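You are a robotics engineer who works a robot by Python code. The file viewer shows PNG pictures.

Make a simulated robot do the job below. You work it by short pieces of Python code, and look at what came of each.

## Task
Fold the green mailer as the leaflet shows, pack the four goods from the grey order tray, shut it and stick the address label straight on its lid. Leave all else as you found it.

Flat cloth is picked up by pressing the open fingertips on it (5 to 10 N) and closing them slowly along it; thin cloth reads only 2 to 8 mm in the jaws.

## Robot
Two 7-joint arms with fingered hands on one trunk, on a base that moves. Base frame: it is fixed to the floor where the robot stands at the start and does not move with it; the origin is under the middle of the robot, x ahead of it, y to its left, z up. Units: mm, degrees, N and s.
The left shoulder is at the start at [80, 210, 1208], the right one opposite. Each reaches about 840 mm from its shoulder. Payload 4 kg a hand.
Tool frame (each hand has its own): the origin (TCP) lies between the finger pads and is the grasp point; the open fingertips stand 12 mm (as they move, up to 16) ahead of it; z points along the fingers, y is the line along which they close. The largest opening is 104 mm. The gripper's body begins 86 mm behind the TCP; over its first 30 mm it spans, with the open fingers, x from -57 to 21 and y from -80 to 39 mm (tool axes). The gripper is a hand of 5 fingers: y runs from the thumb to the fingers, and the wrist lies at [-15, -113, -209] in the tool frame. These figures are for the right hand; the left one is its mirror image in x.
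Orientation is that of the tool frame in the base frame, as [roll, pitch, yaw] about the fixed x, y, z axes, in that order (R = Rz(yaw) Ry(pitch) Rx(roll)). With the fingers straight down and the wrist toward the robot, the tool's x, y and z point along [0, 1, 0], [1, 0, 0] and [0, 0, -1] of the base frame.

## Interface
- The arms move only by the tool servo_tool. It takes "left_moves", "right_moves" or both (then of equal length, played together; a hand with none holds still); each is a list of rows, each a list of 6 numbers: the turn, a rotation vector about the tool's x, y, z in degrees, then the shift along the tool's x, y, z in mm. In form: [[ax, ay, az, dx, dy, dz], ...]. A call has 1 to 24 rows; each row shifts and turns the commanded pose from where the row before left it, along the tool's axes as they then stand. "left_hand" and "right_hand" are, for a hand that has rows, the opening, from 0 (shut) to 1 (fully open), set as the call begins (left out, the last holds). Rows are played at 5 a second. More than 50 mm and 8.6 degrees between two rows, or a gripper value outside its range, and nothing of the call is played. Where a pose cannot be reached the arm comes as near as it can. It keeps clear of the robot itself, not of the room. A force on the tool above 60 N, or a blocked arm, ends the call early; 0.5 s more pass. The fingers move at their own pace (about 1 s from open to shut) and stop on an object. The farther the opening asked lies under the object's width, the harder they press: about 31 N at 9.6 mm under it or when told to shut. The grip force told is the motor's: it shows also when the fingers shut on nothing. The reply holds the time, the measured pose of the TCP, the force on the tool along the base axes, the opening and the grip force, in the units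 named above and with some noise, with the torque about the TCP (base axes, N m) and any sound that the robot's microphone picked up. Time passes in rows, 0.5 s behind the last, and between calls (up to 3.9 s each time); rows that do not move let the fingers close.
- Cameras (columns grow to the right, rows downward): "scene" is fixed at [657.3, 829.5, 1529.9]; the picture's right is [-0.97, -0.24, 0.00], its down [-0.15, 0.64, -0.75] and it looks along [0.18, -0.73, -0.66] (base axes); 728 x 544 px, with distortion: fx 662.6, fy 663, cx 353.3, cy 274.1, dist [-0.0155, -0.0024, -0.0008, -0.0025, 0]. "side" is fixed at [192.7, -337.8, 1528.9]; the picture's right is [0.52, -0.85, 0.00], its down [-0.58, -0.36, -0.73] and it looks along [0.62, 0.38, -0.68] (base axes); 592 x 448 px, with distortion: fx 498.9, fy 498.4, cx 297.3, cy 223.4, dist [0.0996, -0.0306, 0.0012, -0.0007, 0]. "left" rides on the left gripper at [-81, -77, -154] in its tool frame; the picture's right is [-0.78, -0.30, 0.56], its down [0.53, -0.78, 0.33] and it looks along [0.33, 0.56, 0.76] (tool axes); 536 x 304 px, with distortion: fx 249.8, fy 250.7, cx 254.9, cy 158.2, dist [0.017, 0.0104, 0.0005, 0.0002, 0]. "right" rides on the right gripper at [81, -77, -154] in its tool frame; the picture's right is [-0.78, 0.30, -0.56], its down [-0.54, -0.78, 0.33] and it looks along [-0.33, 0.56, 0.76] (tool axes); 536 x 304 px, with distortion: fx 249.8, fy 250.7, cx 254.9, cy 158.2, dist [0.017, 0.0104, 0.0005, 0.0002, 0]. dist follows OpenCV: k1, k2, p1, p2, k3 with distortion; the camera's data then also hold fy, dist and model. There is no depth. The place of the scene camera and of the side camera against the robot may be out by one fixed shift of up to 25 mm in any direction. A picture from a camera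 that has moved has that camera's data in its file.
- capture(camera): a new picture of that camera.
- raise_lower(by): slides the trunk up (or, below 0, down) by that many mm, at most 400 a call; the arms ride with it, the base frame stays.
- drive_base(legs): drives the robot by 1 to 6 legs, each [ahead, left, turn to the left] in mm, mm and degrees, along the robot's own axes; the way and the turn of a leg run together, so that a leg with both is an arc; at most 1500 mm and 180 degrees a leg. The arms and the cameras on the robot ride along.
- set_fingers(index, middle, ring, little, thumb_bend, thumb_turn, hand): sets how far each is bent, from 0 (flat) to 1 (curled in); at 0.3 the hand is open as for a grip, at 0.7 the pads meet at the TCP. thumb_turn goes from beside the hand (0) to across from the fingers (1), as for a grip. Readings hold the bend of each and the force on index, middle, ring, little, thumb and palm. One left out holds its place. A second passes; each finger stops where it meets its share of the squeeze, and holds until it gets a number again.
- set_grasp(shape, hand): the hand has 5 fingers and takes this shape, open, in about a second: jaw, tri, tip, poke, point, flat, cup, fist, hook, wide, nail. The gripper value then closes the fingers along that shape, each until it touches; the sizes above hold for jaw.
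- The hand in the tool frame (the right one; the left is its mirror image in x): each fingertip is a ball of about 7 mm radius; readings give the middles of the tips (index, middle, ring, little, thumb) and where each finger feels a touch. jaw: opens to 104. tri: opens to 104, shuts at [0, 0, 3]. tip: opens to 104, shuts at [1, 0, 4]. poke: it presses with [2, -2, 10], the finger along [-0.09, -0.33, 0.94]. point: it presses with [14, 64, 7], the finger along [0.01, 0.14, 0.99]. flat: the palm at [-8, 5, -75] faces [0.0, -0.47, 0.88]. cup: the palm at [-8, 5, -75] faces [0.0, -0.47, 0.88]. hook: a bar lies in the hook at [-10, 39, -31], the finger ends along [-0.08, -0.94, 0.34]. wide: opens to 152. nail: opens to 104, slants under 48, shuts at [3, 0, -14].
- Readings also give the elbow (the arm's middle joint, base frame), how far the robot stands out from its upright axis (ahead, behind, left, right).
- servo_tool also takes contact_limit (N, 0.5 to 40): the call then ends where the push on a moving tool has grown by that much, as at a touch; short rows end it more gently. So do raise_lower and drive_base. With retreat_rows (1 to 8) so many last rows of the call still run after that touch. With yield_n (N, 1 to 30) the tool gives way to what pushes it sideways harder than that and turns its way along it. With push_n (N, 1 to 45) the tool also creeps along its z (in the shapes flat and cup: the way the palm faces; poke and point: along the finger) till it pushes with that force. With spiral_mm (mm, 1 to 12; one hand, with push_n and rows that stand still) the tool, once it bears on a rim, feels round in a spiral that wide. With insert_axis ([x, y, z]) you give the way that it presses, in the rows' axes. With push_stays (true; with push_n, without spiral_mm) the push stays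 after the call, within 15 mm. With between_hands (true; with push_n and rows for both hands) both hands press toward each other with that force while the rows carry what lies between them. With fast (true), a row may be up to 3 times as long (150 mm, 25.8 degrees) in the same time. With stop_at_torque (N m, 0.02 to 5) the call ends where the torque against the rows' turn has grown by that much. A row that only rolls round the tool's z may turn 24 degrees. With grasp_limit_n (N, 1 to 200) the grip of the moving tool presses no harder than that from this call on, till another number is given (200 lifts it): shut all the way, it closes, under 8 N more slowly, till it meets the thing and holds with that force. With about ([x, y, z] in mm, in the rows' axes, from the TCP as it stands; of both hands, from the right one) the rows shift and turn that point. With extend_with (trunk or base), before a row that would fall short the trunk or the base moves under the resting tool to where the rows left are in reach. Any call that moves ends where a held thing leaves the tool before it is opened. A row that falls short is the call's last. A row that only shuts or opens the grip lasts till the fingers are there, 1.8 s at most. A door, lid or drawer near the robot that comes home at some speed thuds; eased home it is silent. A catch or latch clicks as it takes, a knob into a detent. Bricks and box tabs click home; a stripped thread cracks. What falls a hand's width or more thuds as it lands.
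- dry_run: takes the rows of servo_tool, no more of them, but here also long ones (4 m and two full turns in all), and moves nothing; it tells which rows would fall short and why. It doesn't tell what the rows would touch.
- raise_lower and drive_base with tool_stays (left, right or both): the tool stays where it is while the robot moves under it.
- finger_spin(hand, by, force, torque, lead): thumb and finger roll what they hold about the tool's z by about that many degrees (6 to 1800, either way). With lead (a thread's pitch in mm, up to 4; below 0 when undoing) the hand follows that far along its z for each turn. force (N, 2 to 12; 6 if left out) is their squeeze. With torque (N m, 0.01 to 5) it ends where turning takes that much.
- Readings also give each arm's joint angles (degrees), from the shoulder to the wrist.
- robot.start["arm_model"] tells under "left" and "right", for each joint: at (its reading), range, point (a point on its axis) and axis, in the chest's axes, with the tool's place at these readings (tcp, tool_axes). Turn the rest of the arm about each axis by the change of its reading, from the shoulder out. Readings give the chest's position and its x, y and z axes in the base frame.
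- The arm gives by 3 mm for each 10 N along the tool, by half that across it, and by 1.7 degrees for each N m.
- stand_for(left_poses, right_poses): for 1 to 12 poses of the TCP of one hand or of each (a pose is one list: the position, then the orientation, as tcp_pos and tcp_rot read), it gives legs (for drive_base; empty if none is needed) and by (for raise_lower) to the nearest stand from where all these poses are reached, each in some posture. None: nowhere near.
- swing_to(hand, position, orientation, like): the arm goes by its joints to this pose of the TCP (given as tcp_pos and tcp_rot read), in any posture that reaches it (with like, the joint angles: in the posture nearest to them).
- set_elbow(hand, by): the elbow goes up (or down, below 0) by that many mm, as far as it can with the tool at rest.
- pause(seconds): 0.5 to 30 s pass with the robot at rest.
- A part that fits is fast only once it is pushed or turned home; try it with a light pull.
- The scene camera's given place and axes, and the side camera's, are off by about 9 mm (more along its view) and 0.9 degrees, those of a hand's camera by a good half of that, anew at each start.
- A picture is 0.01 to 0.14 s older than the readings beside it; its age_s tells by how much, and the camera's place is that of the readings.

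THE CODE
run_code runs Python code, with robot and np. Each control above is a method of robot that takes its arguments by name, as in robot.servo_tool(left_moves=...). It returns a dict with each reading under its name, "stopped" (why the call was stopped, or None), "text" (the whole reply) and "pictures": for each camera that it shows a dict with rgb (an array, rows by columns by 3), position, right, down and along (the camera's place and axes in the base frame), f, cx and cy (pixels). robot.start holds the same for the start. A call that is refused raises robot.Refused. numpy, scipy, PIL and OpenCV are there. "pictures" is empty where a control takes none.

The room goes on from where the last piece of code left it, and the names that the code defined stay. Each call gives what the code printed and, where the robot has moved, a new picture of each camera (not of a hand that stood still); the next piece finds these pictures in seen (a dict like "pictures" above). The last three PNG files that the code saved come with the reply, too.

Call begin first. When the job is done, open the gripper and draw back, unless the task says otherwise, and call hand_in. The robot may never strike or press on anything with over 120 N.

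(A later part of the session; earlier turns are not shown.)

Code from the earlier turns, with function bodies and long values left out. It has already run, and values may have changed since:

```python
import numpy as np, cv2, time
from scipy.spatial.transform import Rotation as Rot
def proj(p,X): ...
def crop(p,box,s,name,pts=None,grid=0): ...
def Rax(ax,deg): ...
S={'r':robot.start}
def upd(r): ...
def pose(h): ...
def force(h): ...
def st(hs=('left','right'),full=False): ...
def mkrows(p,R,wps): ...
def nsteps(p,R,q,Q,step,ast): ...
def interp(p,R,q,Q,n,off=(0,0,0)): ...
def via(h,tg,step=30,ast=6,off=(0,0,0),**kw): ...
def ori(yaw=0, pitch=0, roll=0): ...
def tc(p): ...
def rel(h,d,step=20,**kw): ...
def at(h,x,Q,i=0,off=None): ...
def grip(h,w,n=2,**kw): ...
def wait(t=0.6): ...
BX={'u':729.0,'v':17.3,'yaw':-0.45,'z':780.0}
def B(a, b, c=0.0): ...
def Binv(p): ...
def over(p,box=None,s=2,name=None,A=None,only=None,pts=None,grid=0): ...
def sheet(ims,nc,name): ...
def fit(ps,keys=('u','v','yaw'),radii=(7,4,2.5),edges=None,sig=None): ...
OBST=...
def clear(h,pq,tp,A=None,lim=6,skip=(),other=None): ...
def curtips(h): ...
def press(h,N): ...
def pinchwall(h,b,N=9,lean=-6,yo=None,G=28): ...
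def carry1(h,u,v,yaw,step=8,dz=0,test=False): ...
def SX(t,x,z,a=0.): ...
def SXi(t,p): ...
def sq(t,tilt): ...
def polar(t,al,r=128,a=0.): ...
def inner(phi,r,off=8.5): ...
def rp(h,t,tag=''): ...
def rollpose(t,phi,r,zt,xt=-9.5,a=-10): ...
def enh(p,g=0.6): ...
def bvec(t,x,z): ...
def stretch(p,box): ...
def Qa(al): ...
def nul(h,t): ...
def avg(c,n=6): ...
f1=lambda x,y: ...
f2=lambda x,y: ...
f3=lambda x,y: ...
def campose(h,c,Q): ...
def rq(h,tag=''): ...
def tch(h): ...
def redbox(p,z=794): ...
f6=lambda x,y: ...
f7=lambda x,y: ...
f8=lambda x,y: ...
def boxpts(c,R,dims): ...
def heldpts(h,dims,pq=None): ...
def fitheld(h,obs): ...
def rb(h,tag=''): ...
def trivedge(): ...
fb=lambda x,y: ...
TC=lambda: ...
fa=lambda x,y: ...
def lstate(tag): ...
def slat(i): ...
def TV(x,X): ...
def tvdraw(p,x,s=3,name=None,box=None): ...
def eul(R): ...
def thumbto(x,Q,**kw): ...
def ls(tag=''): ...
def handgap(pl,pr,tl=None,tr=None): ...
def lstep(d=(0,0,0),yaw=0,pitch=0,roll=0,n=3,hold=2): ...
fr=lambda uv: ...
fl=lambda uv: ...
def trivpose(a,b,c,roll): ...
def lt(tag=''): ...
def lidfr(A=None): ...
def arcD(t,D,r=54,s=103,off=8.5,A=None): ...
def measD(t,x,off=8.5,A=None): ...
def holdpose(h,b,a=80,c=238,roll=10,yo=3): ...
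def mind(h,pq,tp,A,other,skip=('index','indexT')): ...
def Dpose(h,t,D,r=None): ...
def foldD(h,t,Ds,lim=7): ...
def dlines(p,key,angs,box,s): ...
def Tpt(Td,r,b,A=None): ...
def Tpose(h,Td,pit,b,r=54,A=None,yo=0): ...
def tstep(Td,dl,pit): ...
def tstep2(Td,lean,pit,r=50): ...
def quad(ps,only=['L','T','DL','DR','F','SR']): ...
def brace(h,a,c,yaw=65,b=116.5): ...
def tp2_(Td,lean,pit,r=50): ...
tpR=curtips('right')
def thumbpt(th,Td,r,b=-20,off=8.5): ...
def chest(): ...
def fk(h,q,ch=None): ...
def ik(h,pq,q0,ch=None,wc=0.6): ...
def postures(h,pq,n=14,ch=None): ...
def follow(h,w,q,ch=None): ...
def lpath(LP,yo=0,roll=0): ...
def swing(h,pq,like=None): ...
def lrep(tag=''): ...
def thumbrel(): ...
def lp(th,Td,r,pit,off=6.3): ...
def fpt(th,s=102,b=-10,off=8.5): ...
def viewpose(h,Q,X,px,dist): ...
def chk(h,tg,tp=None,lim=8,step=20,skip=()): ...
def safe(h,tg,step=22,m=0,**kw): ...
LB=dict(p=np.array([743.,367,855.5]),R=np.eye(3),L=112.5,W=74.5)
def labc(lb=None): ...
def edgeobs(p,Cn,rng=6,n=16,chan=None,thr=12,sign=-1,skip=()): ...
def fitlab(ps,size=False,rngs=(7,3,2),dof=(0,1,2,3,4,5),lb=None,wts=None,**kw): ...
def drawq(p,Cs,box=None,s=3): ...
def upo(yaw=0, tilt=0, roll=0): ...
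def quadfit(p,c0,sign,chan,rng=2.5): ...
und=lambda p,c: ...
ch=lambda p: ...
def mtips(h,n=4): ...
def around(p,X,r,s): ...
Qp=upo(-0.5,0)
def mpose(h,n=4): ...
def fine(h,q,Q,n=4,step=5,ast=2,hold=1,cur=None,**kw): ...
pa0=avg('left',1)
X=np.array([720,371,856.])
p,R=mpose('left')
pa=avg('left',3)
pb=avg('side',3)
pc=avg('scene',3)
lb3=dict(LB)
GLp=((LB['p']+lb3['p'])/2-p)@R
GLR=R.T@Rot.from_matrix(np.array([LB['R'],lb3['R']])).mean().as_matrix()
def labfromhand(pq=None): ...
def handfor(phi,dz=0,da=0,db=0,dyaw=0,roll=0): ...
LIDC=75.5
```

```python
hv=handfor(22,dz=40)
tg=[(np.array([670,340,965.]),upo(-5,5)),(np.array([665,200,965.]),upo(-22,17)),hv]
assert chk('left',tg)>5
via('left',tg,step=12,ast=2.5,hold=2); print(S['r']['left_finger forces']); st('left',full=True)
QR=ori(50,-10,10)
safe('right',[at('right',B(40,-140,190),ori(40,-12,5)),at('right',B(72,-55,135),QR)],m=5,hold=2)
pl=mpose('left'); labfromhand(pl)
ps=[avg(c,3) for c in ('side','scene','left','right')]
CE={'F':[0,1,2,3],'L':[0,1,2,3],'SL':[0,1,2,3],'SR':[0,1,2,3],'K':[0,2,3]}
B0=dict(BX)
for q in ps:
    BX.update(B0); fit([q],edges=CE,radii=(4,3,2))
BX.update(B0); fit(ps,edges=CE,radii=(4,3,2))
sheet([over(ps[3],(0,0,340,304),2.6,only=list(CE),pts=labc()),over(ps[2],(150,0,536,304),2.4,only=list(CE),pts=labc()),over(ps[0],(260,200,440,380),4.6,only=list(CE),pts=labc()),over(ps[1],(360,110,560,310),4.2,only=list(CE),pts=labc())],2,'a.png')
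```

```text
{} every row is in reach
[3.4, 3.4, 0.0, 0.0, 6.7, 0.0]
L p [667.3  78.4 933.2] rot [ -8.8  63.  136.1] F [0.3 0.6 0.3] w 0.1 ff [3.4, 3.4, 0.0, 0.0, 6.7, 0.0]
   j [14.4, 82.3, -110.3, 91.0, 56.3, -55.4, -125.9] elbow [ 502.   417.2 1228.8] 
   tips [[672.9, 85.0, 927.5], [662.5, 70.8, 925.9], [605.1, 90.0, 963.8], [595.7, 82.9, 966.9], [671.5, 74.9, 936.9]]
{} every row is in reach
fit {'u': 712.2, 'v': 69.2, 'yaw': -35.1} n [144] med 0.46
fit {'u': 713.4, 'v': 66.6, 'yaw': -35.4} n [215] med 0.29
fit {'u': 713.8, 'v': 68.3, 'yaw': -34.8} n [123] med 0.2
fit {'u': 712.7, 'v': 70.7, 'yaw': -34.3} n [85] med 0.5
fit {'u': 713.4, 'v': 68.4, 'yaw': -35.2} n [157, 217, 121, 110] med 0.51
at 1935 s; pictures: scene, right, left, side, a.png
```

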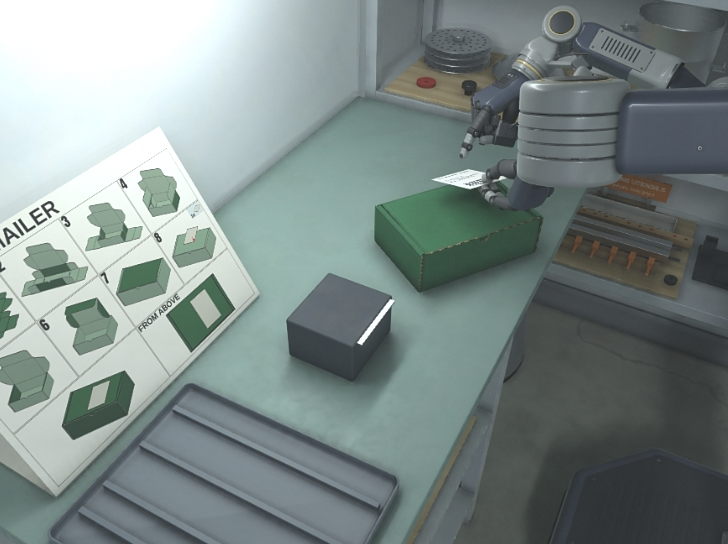

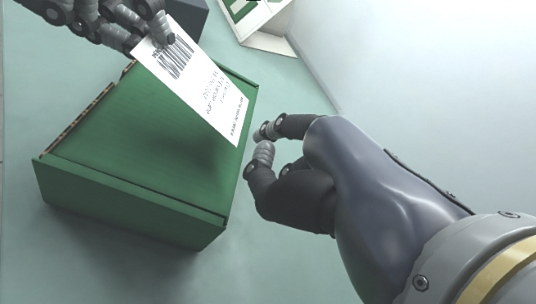

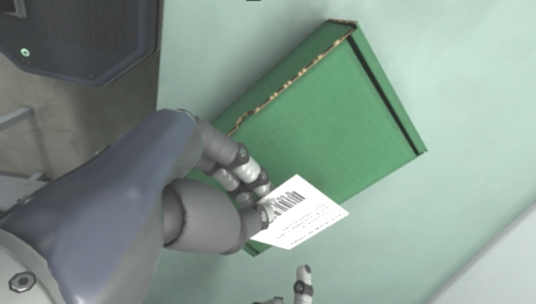

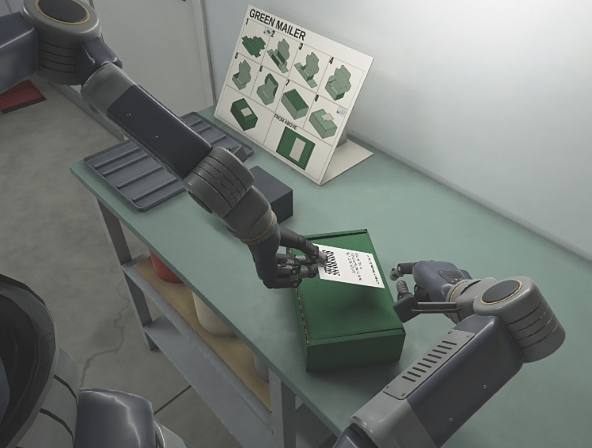

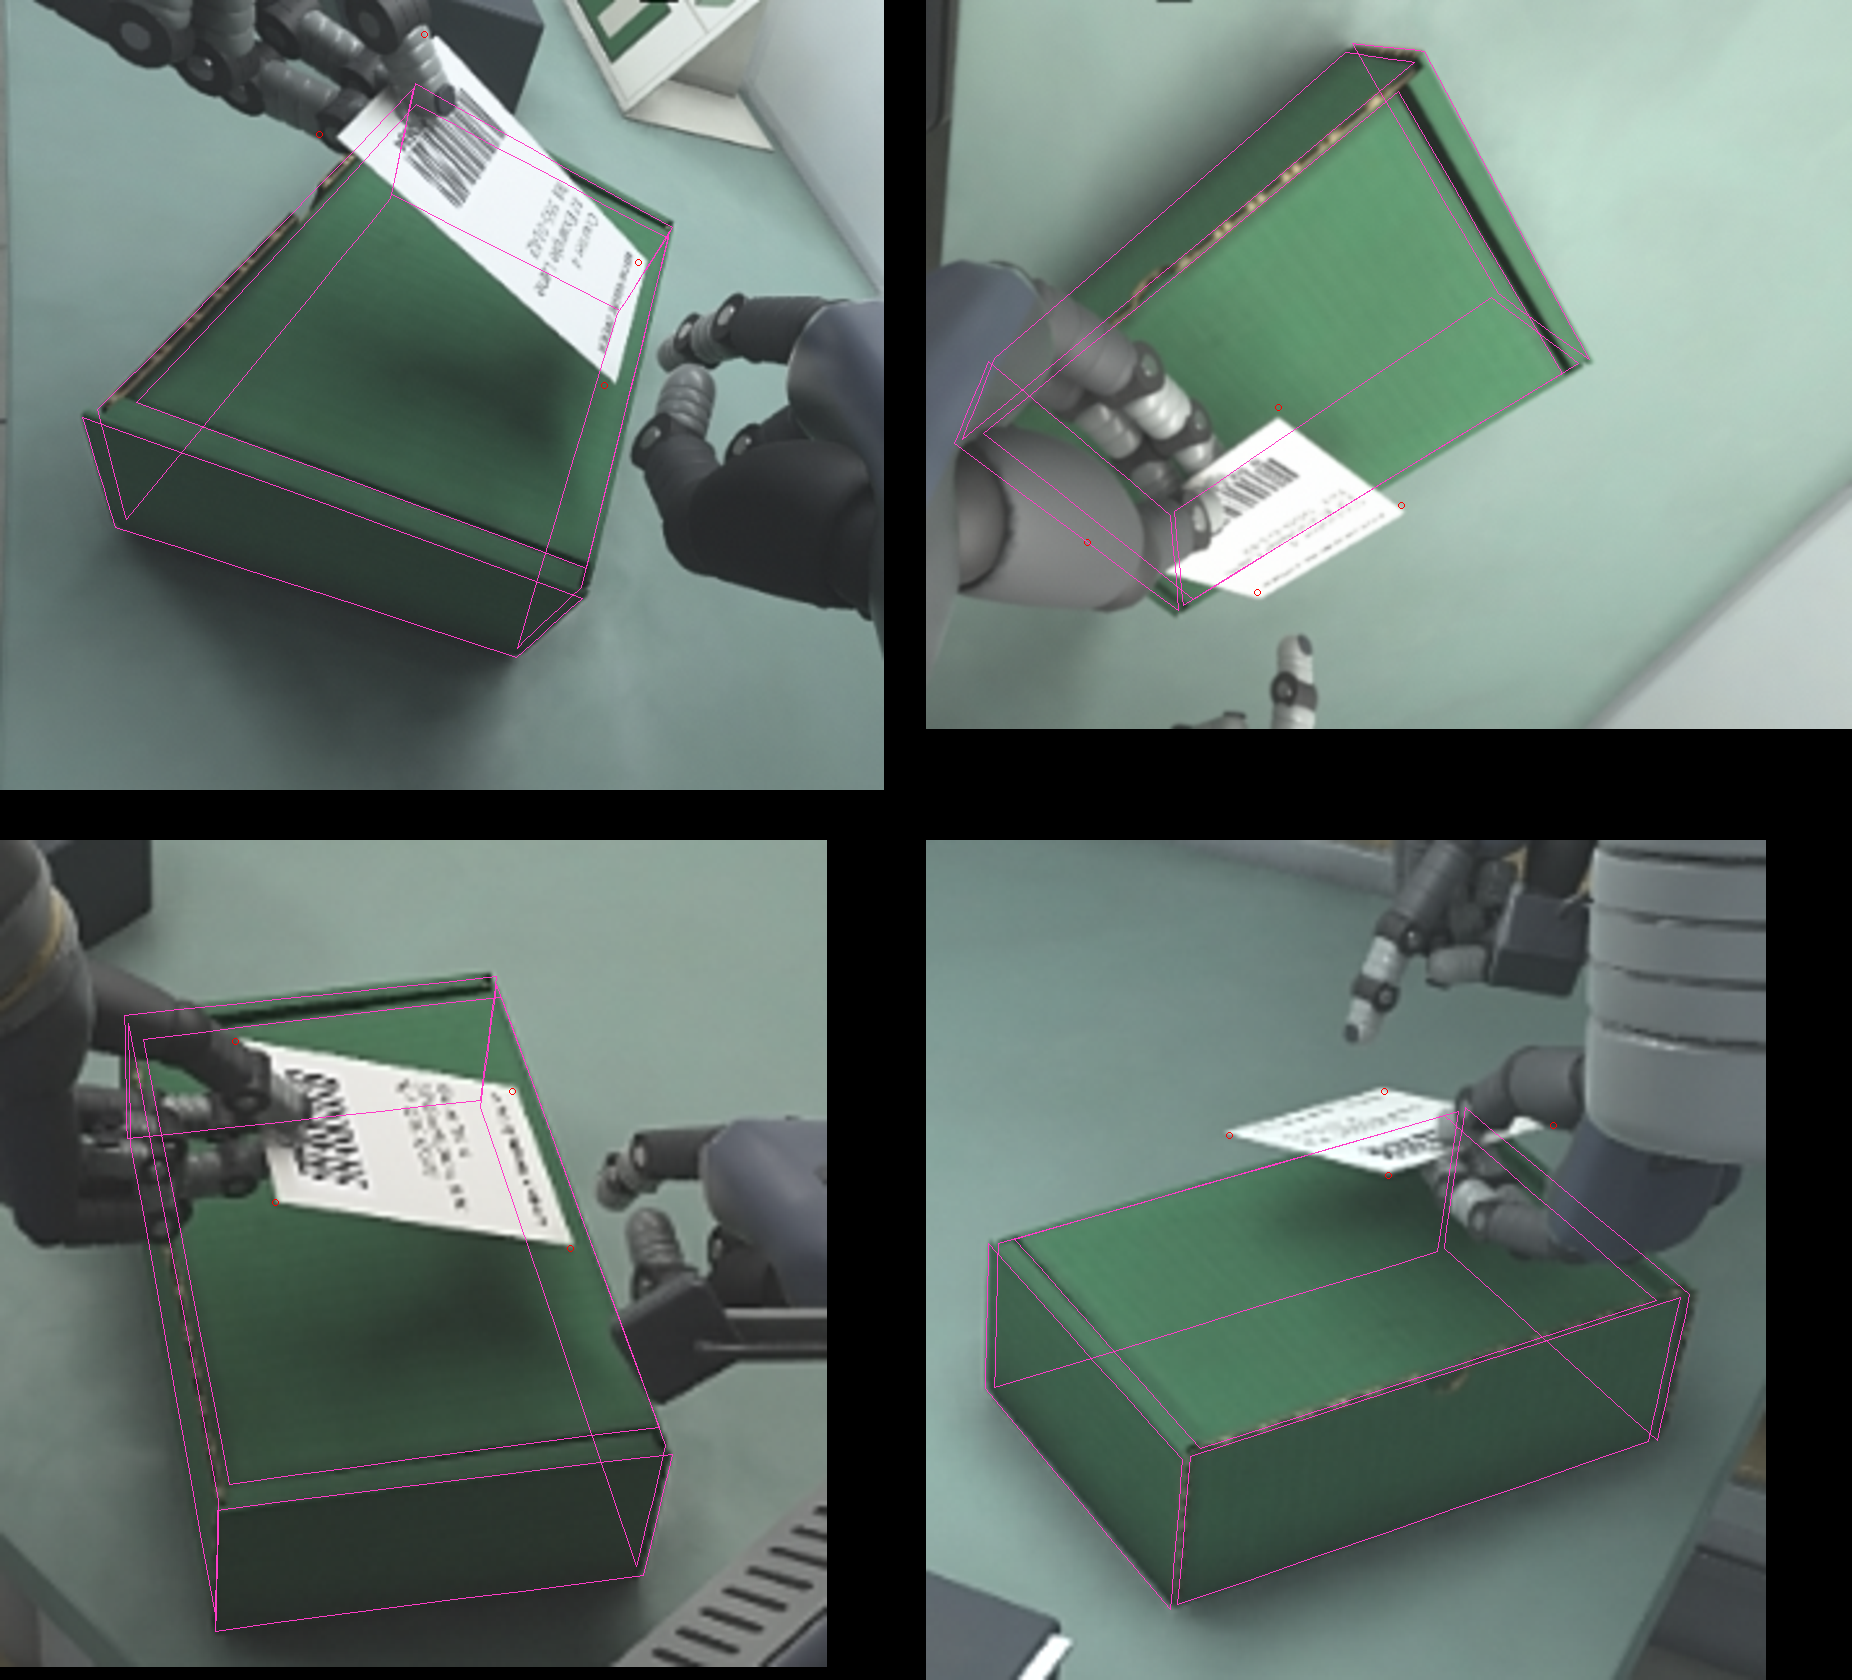

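```python
def labrel(lb=None,tag=''):
    C=Binv(labc(lb)); far=(C[0]+C[3])/2; e=C[3]-C[0]; near=(C[1]+C[2])/2
    yaw=np.degrees(np.arctan2(-e[0],e[1])); phi=np.degrees(np.arcsin((near[2]-far[2])/LB['L']))
    print(tag,'far mid',far,'edge yaw',round(yaw,2),'dz(l-r)',round(e[2],1),'phi',round(phi,1),'near',near); return far,yaw,e[2],phi
def meas(n=3,rng=(8,4,2),cams=('side','scene','left','right'),per=True):
    ps=[avg(c,n) for c in cams]; B0=dict(BX); L0=dict(LB)
    if per:
        for c,q in zip(cams,ps):
            if c=='scene': continue
            BX.update(B0); fit([q],edges=CE,radii=(4,3,2)); l=dict(L0); fitlab([q],lb=l,rngs=rng,thr=8,dof=(0,1,2,3,4,5) if c!='side' else (0,1,5)); labrel(l,'   '+c)
    BX.update(B0); fit(ps,edges=CE,radii=(4,3,2)); fitlab(ps,rngs=rng,thr=8); labrel(None,'ALL')
    return ps
labrel(None,'hand')
ps=meas()
sheet([drawq(q,[labc()]) for q in ps],2,'a.png')
```

```text
hand far mid [ 55.6 -18.1 112.3] edge yaw 0.49 dz(l-r) 0.1 phi 22.2 near [-50.1 -19.1 155.5]
fit {'u': 712.1, 'v': 69.1, 'yaw': -35.1} n [142] med 0.43
lab [706.7  51.2 913.9] rpy [  0.1  22.2 -34.9] size 114.2 75.7 n [59] med 0.13
   side far mid [ 58.7 -17.5 112.3] edge yaw 0.2 dz(l-r) 0.1 phi 22.2 near [-47.  -17.9 155.5]
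fit {'u': 713.9, 'v': 68.1, 'yaw': -34.8} n [125] med 0.24
lab [705.3  50.7 917.4] rpy [  0.6  22.  -34.1] size 114.2 75.7 n [51] med 0.03
   left far mid [ 55.8 -18.6 116. ] edge yaw 0.49 dz(l-r) 0.7 phi 22.0 near [-50.  -19.9 158.8]
fit {'u': 716.1, 'v': 68.4, 'yaw': -34.8} n [114] med 0.39
lab [708.9  50.8 915.3] rpy [  0.7  22.3 -34.2] size 114.2 75.7 n [57] med 0.04
   right far mid [ 56.9 -18.  113.7] edge yaw 0.34 dz(l-r) 0.9 phi 22.3 near [-48.7 -19.1 157. ]
fit {'u': 713.7, 'v': 68.1, 'yaw': -35.0} n [156, 222, 131, 115] med 0.5
lab [706.9  49.1 914.6] rpy [  0.6  21.5 -33.8] size 114.2 75.7 n [57, 58, 50, 36] med 0.58
ALL far mid [ 58.5 -18.4 113.7] edge yaw 0.97 dz(l-r) 0.7 phi 21.5 near [-47.7 -20.6 155.5]
at 1935 s; pictures: a.png
```

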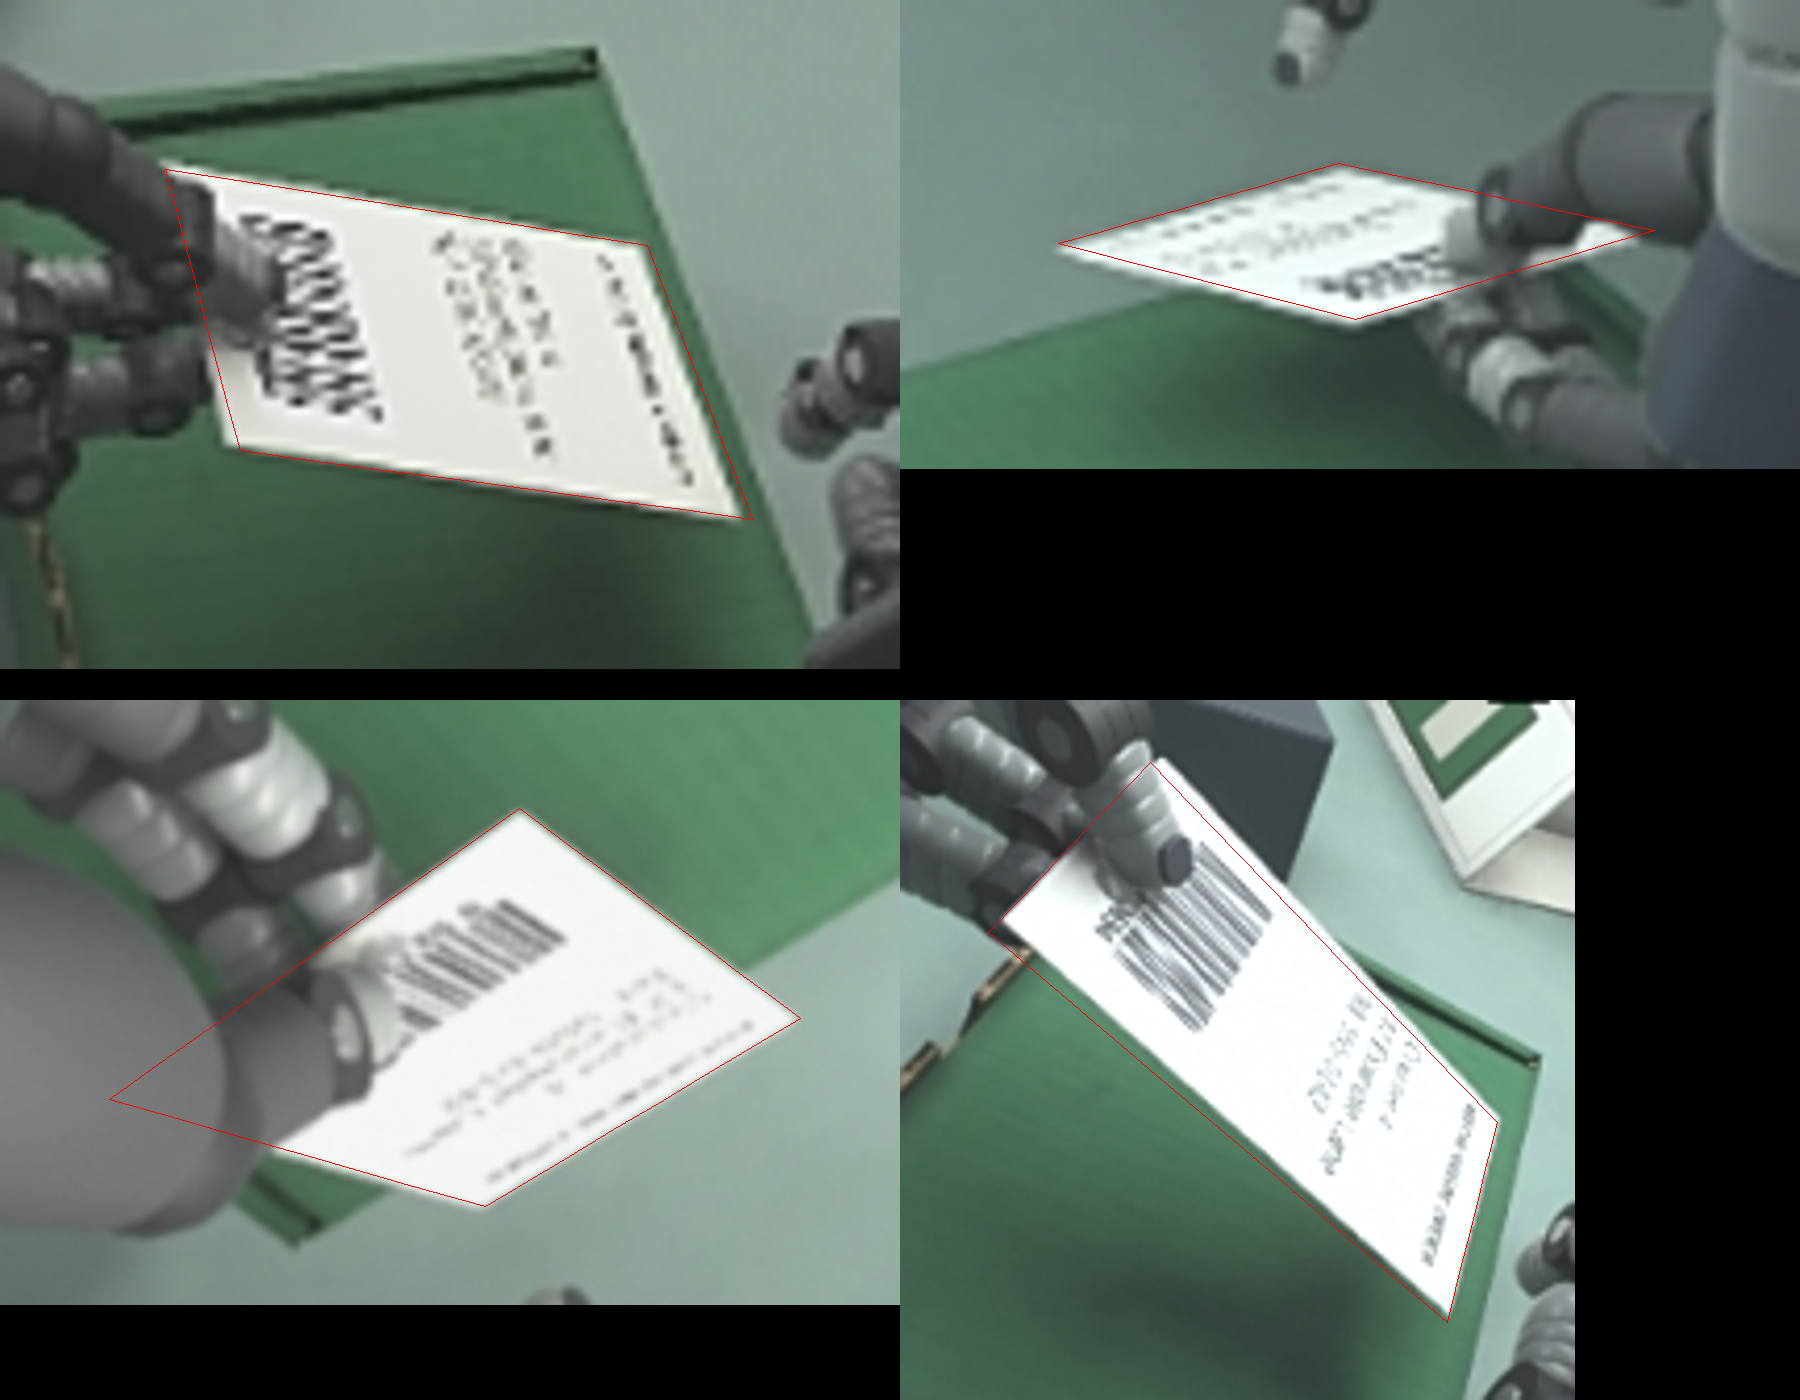

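```python
def nrows(h,d=(0,0,0),M=None,about=None,n=None,step=4,pq=None):
    p,R=pq or pose(h); Z=Rax('z',BX['yaw']); d=Z@np.array(d,float); M=np.eye(3) if M is None else Z@M@Z.T
    c=p if about is None else np.array(about,float); off=R.T@(c-p); Q=M@R; q=c+d-Q@off
    n=n or nsteps(p,R,q,Q,step,2); return mkrows(p,R,interp(p,R,q,Q,n,off))
def nudge(h,d=(0,0,0),M=None,about=None,step=4,hold=1,n=None,**kw):
    r=upd(robot.servo_tool(**{h+'_moves':nrows(h,d,M,about,n,step)+[[0.]*6]*hold},**kw))
    if r['stopped']: print('stopped:',r['stopped'])
    for ln in r['text'].split('\n'):
        if any(w in ln.lower() for w in ('sound','click','thud','heard','short','crack','microphone')): print('  >>',ln)
    return r
nudge('left',(0,-2,-32),Rax('z',-0.35)@Rax('x',-0.55),about=B(57,-18,114),step=4,hold=2)
print(S['r']['left_finger forces'])
nudge('right',(0,0,-20),step=8)
labfromhand(mpose('left')); labrel(None,'hand')
ps=meas()
sheet([drawq(q,[labc()]) for q in ps],2,'a.png')
```

```text
[3.4, 3.4, 0.0, 0.1, 6.8, 0.0]
hand far mid [ 53.6 -18.7  81.1] edge yaw 0.29 dz(l-r) -0.4 phi 22.5 near [-51.8 -19.  124.9]
fit {'u': 712.9, 'v': 68.7, 'yaw': -35.4} n [146] med 0.4
lab [704.2  50.8 883. ] rpy [ -0.4  22.5 -35. ] size 114.2 75.7 n [59] med 0.12
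   side far mid [ 56.1 -19.3  81.1] edge yaw 0.52 dz(l-r) -0.4 phi 22.5 near [-49.4 -20.  124.9]
fit {'u': 713.1, 'v': 68.6, 'yaw': -34.6} n [134] med 0.28
lab [703.2  51.7 884.2] rpy [  0.1  22.3 -34.2] size 114.2 75.7 n [51] med 0.02
   left far mid [ 54.3 -19.1  82.5] edge yaw 0.33 dz(l-r) 0.1 phi 22.3 near [-51.3 -19.8 125.9]
fit {'u': 713.3, 'v': 68.1, 'yaw': -34.6} n [130] med 0.46
lab [705.2  50.7 882.1] rpy [  0.2  22.6 -34.3] size 114.2 75.7 n [58] med 0.04
   right far mid [ 55.9 -18.6  80.1] edge yaw 0.24 dz(l-r) 0.2 phi 22.6 near [-49.5 -19.2 124. ]
fit {'u': 713.2, 'v': 68.4, 'yaw': -34.7} n [143, 206, 142, 125] med 0.47
lab [704.5  50.7 882.4] rpy [ -0.1  22.1 -34.4] size 114.2 75.7 n [58, 55, 51, 59] med 0.22
ALL far mid [ 55.9 -19.2  80.9] edge yaw 0.3 dz(l-r) -0.1 phi 22.1 near [-49.9 -19.7 123.8]
at 1940 s; pictures: scene, right, left, side, a.png
```

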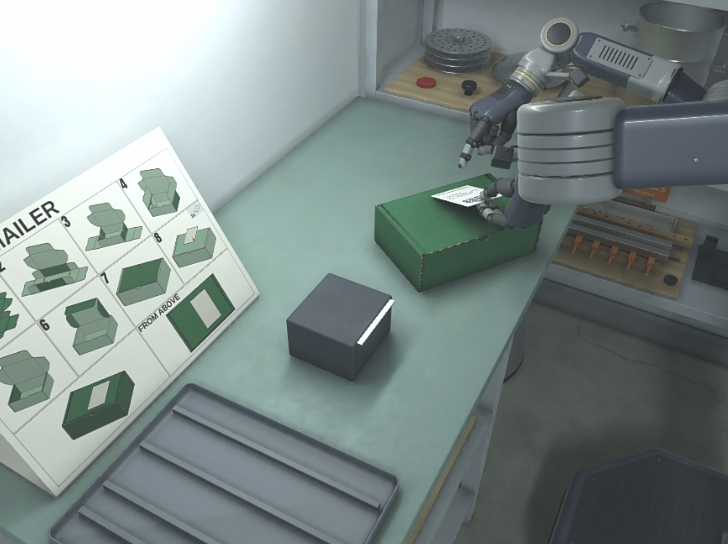

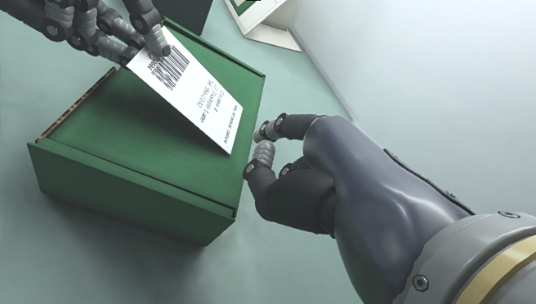

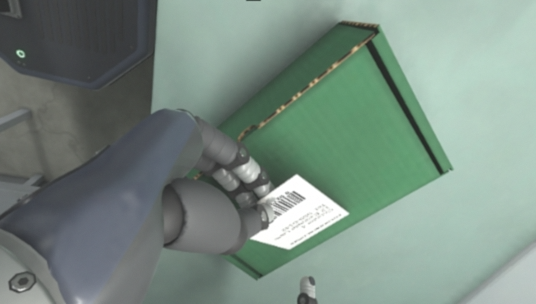

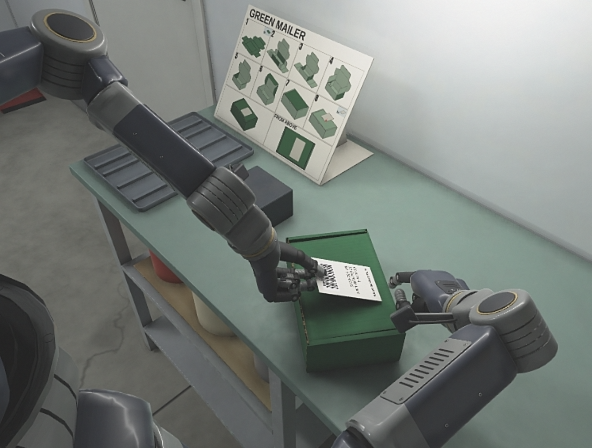

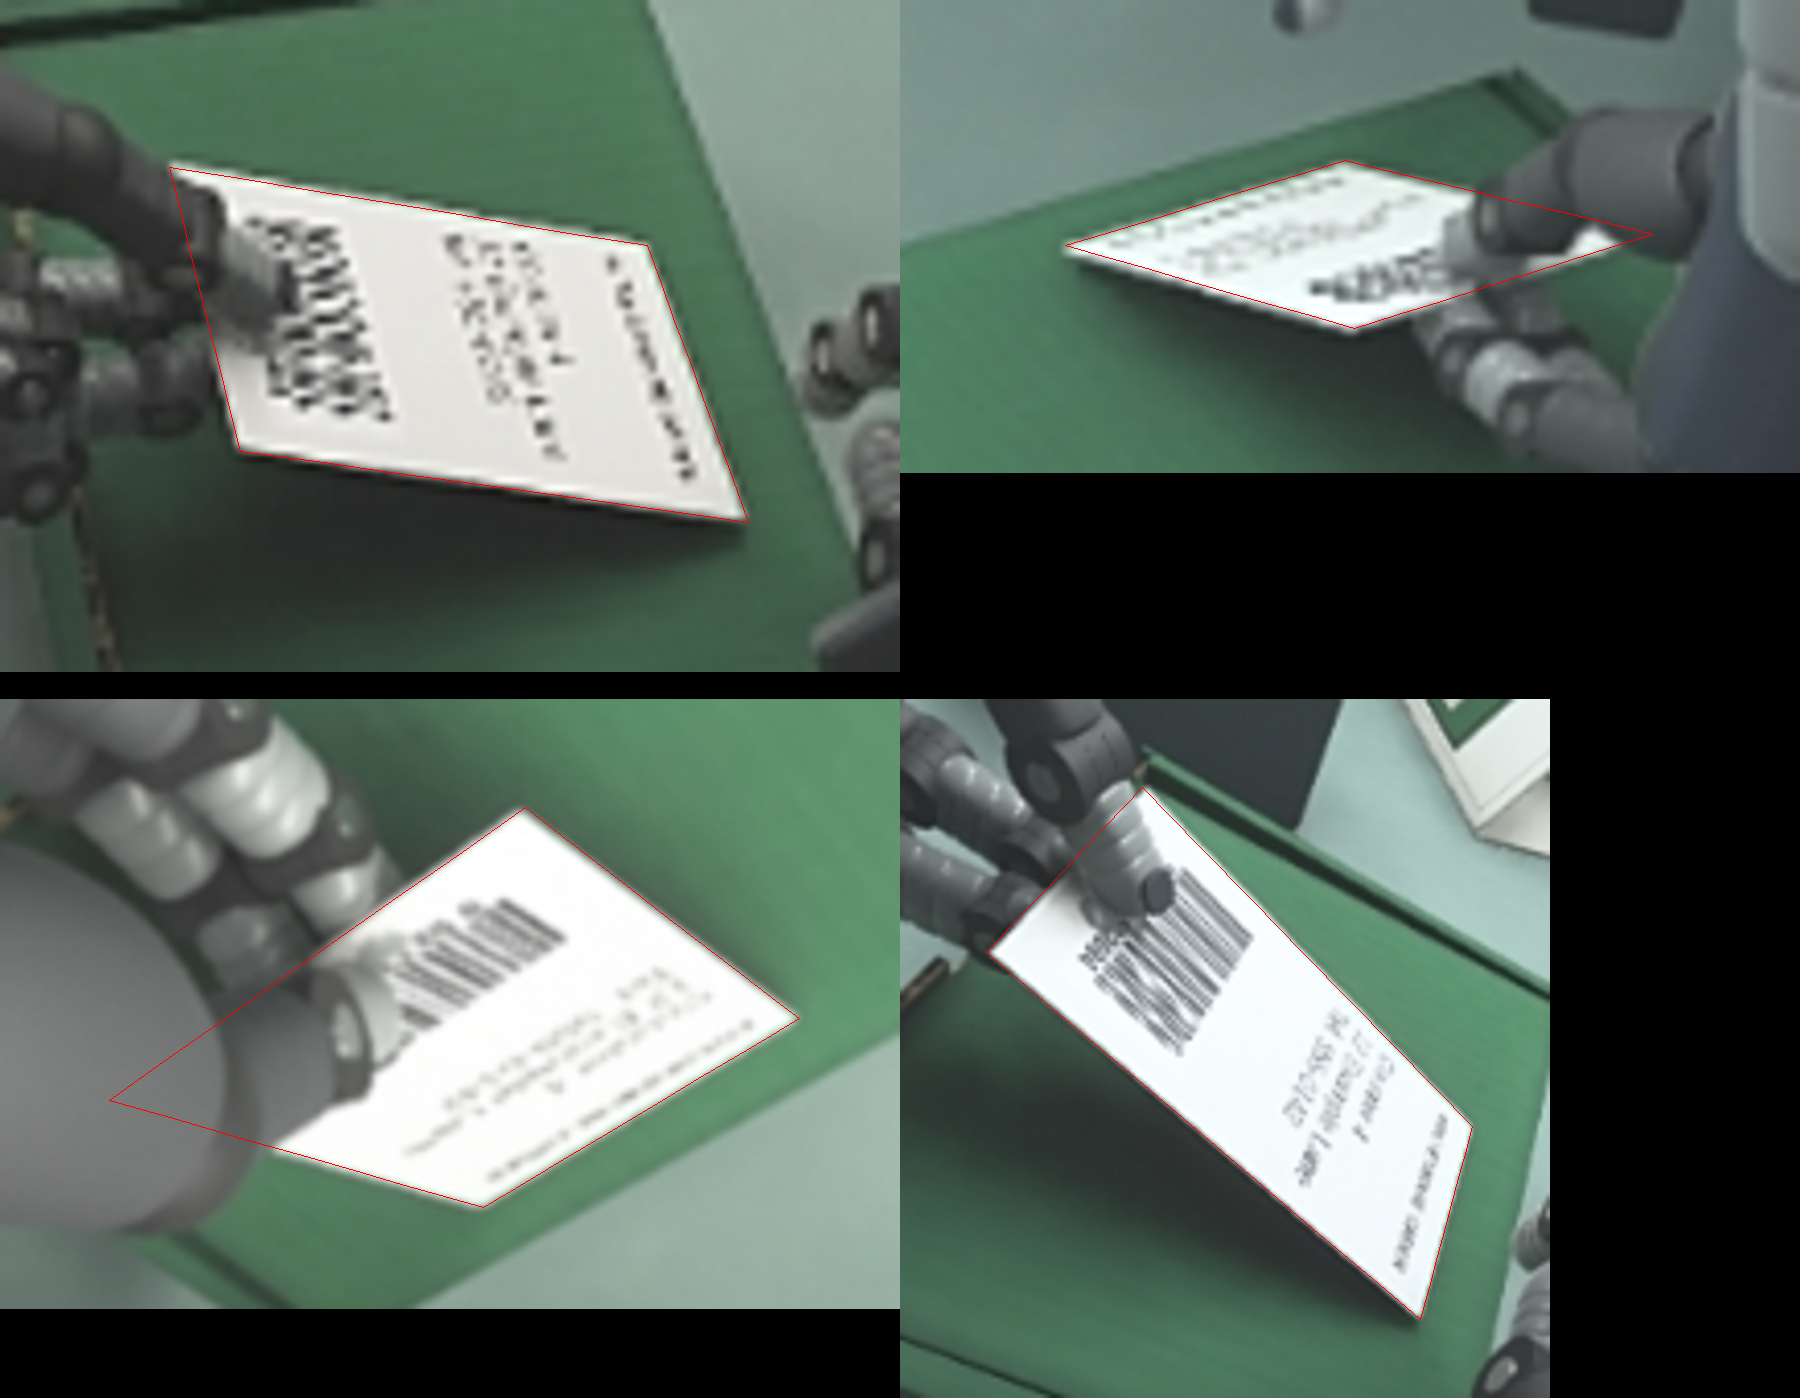

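```python
nudge('left',(1.6,-0.8,-2),Rax('z',-0.3),about=B(56,-19,81),step=2,hold=2)
def inhand(n=1):
    q=avg('left',n); l=dict(LB); p,R=pose('left'); l['p']=p+R@GLp; l['R']=R@GLR
    import io,contextlib
    with contextlib.redirect_stdout(io.StringIO()): fitlab([q],lb=l,rngs=(6,3,2),thr=8)
    return proj(q,labc(l))[[0,3]].ravel()
np.set_printoptions(precision=2)
h0=inhand(2); print(h0)
for i in range(6):
    nudge('left',(0,0,-1.5),step=2,hold=2); h1=inhand(); print(i,h1-h0,S['r']['left_finger forces'])
    if np.abs(h1-h0).max()>0.7: break
np.set_printoptions(precision=1)
labfromhand(mpose('left')); labrel(None,'hand')
ps=meas()
sheet([drawq(q,[labc()]) for q in ps],2,'a.png')
```

```text
[288.97 249.39 349.5  213.24]
0 [0.36 0.58 0.62 0.74] [3.3, 3.5, 0.0, 0.0, 6.9, 0.0]
hand far mid [ 56.3 -20.3  77.5] edge yaw -0.6 dz(l-r) -0.8 phi 22.3 near [-49.4 -18.7 120.7]
fit {'u': 712.9, 'v': 68.7, 'yaw': -35.4} n [145] med 0.4
lab [707.1  48.5 879.1] rpy [ -0.7  22.3 -34.5] size 114.2 75.7 n [60] med 0.22
   side far mid [ 59.8 -19.   77.5] edge yaw 1.13 dz(l-r) -0.8 phi 22.3 near [-45.9 -20.6 120.7]
fit {'u': 713.9, 'v': 68.5, 'yaw': -34.7} n [128] med 0.24
lab [705.4  49.2 882.6] rpy [ -0.7  21.1 -34.6] size 114.2 75.7 n [51] med 0.02
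   left far mid [ 57.2 -20.6  82. ] edge yaw 0.3 dz(l-r) -0.9 phi 21.1 near [-49.3 -20.7 123.2]
fit {'u': 713.4, 'v': 68.1, 'yaw': -34.7} n [131] med 0.47
lab [706.7  47.8 879.8] rpy [ -0.7  21.7 -34.4] size 114.2 75.7 n [60] med 0.04
   right far mid [ 59.1 -20.3  78.7] edge yaw 0.48 dz(l-r) -0.8 phi 21.7 near [-46.9 -20.7 120.9]
fit {'u': 713.6, 'v': 68.4, 'yaw': -34.8} n [147, 203, 124, 135] med 0.48
lab [706.4  47.7 880.1] rpy [ -1.   21.1 -34.9] size 114.2 75.7 n [59, 54, 51, 59] med 0.29
ALL far mid [ 59.1 -21.1  79.6] edge yaw 0.28 dz(l-r) -1.3 phi 21.1 near [-47.4 -21.  120.6]
at 1944 s; pictures: scene, left, side, a.png
```

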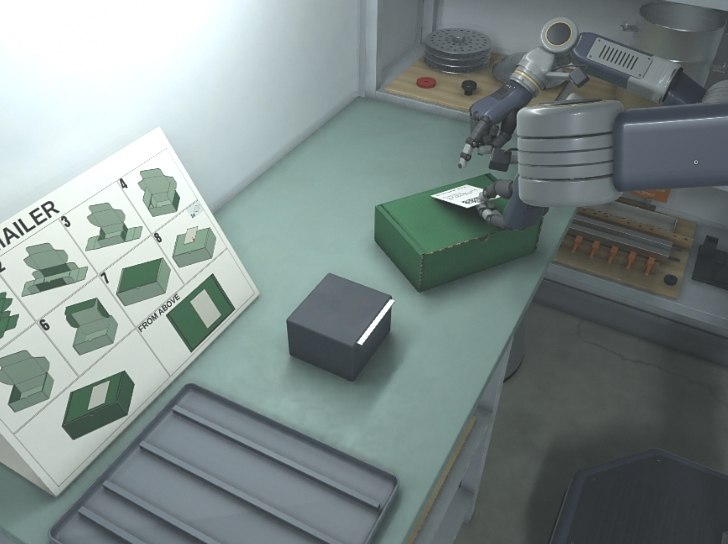

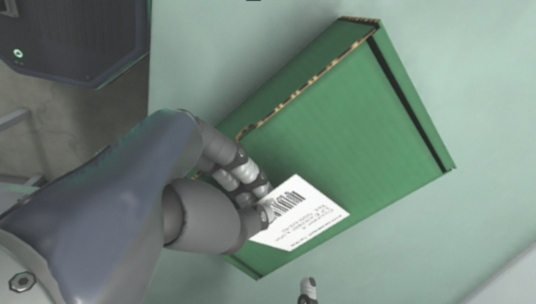

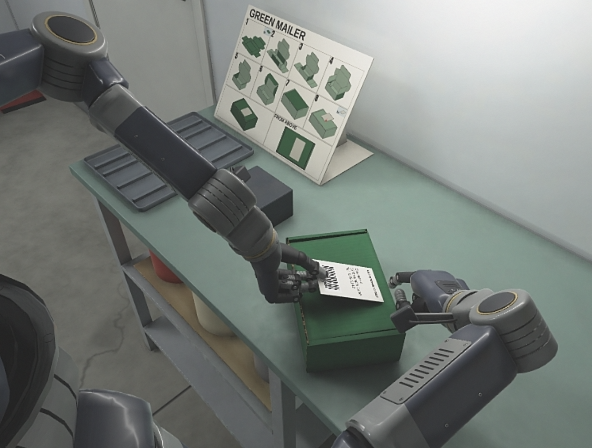

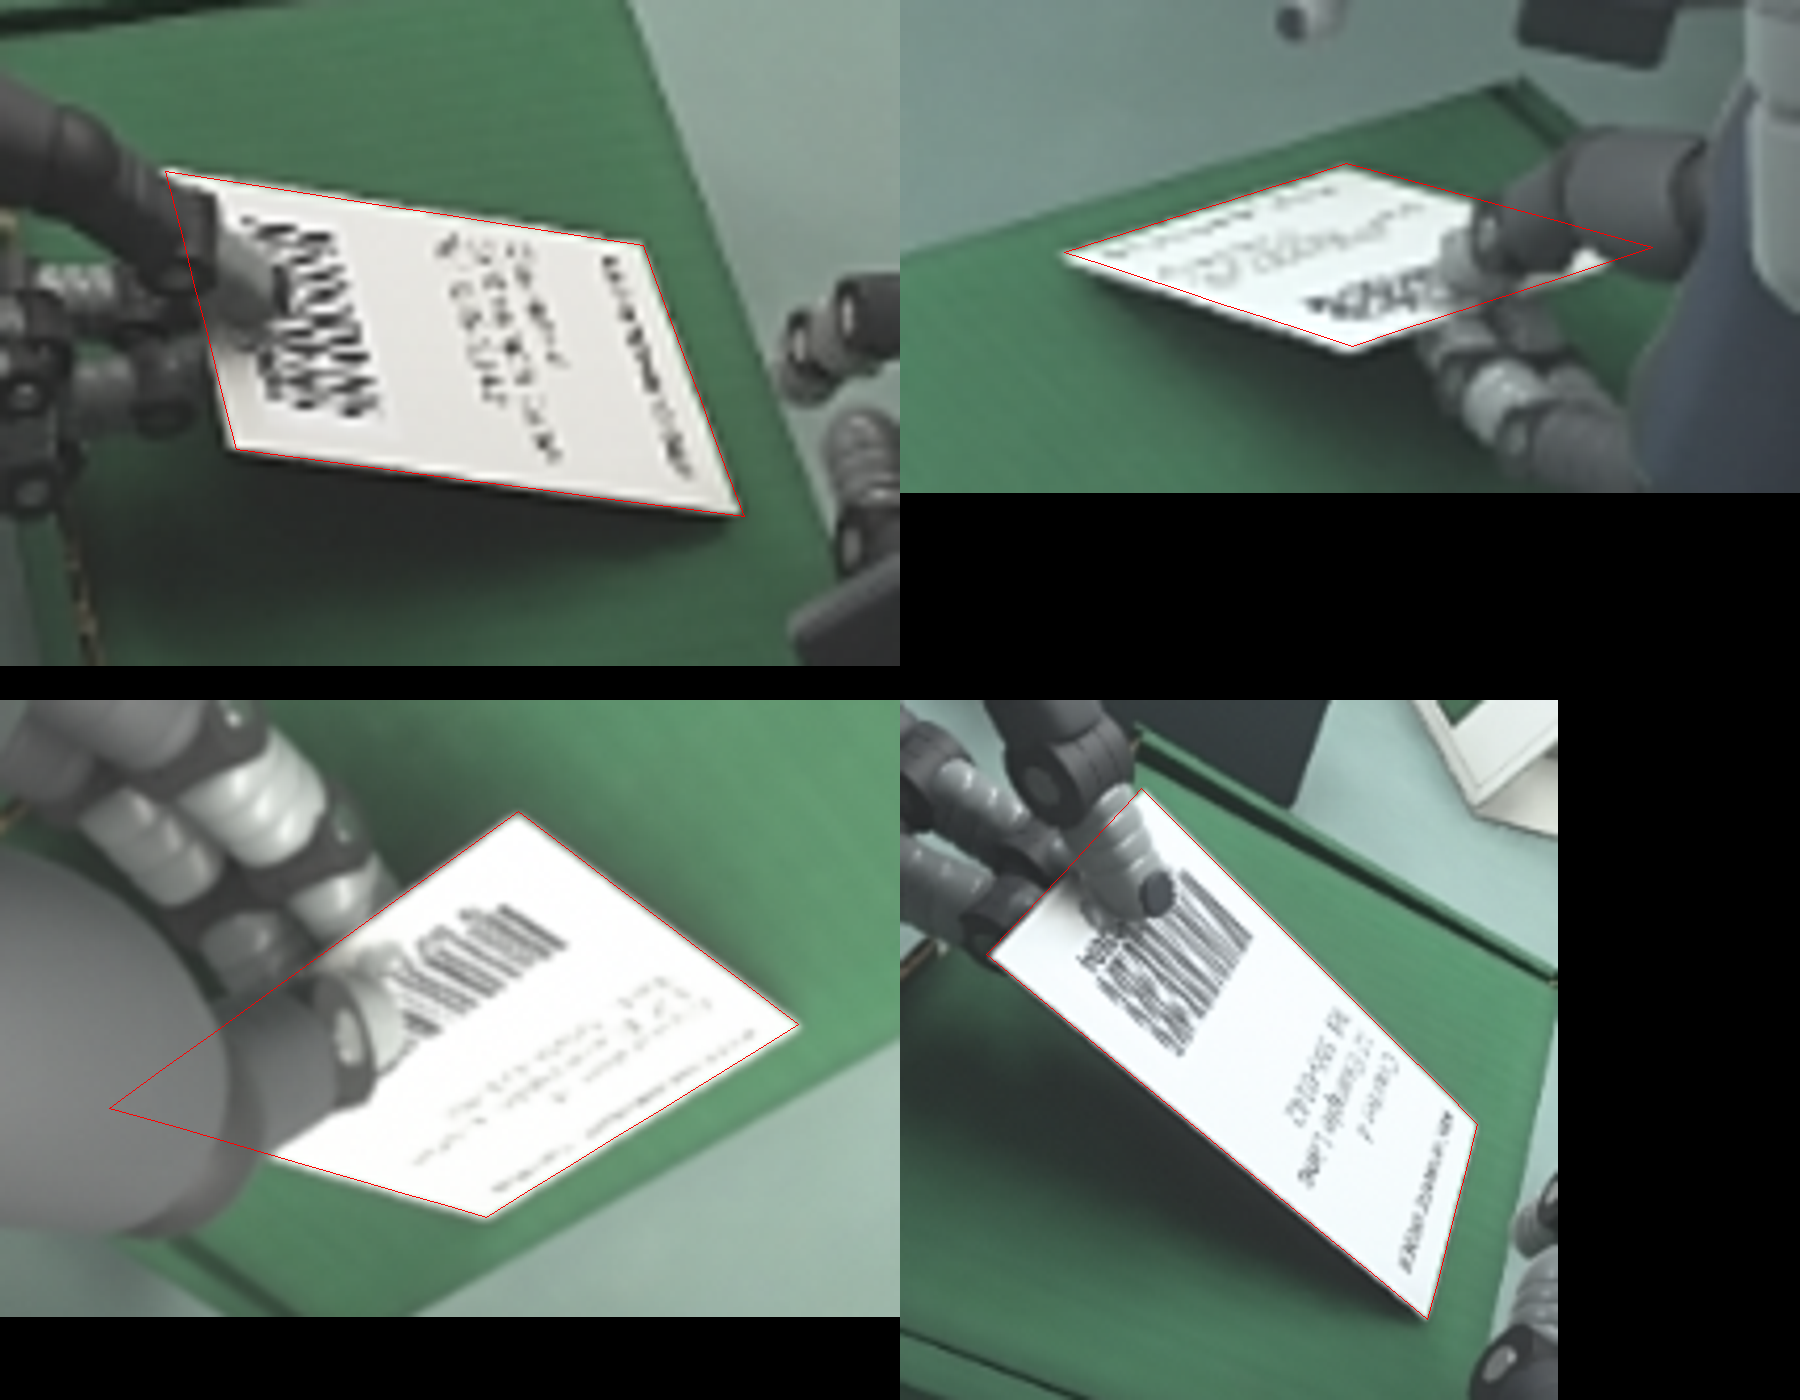

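```python
h1=inhand(2); nudge('left',(0,0,-1.2),step=2,hold=2); h2=inhand(2); print((h1-h0).round(2),(h2-h0).round(2),S['r']['left_finger forces'])
offR=mtips('right',3)[0]
pq=at('right',B(53,-20.5,104),QR,off=offR)
via('right',[at('right',B(58,-30,112),QR,off=offR)],step=8)
fine('right',*pq,step=4)
p,R=mpose('right'); print(Binv(p+R@offR))
ps=meas(per=False)
tipX=p+R@offR
sheet([crop(ps[0],(330,245,420,320),9,None,pts=[tipX]),crop(ps[1],(415,150,505,225),9,None,pts=[tipX]),crop(ps[2],(230,170,380,304),5,None,pts=[tipX]),crop(ps[3],(170,60,320,200),4.8,None,pts=[tipX])],2,'a.png')
```

```text
[0.7 1.6 0.4 0.8] [0.7 2.7 0.8 2. ] [2.9, 3.3, 0.1, 0.0, 6.3, 0.0]
[ 51.9 -18.8 102. ]
fit {'u': 713.2, 'v': 68.1, 'yaw': -34.7} n [128, 195, 130, 100] med 0.45
lab [705.1  48.1 880.9] rpy [ -0.1  20.9 -35.7] size 114.2 75.7 n [46, 48, 51, 48] med 0.26
ALL far mid [ 58.1 -21.9  80.5] edge yaw -1.0 dz(l-r) -0.1 phi 20.9 near [-48.6 -20.  121.2]
at 1953 s; pictures: scene, right, side, a.png
```

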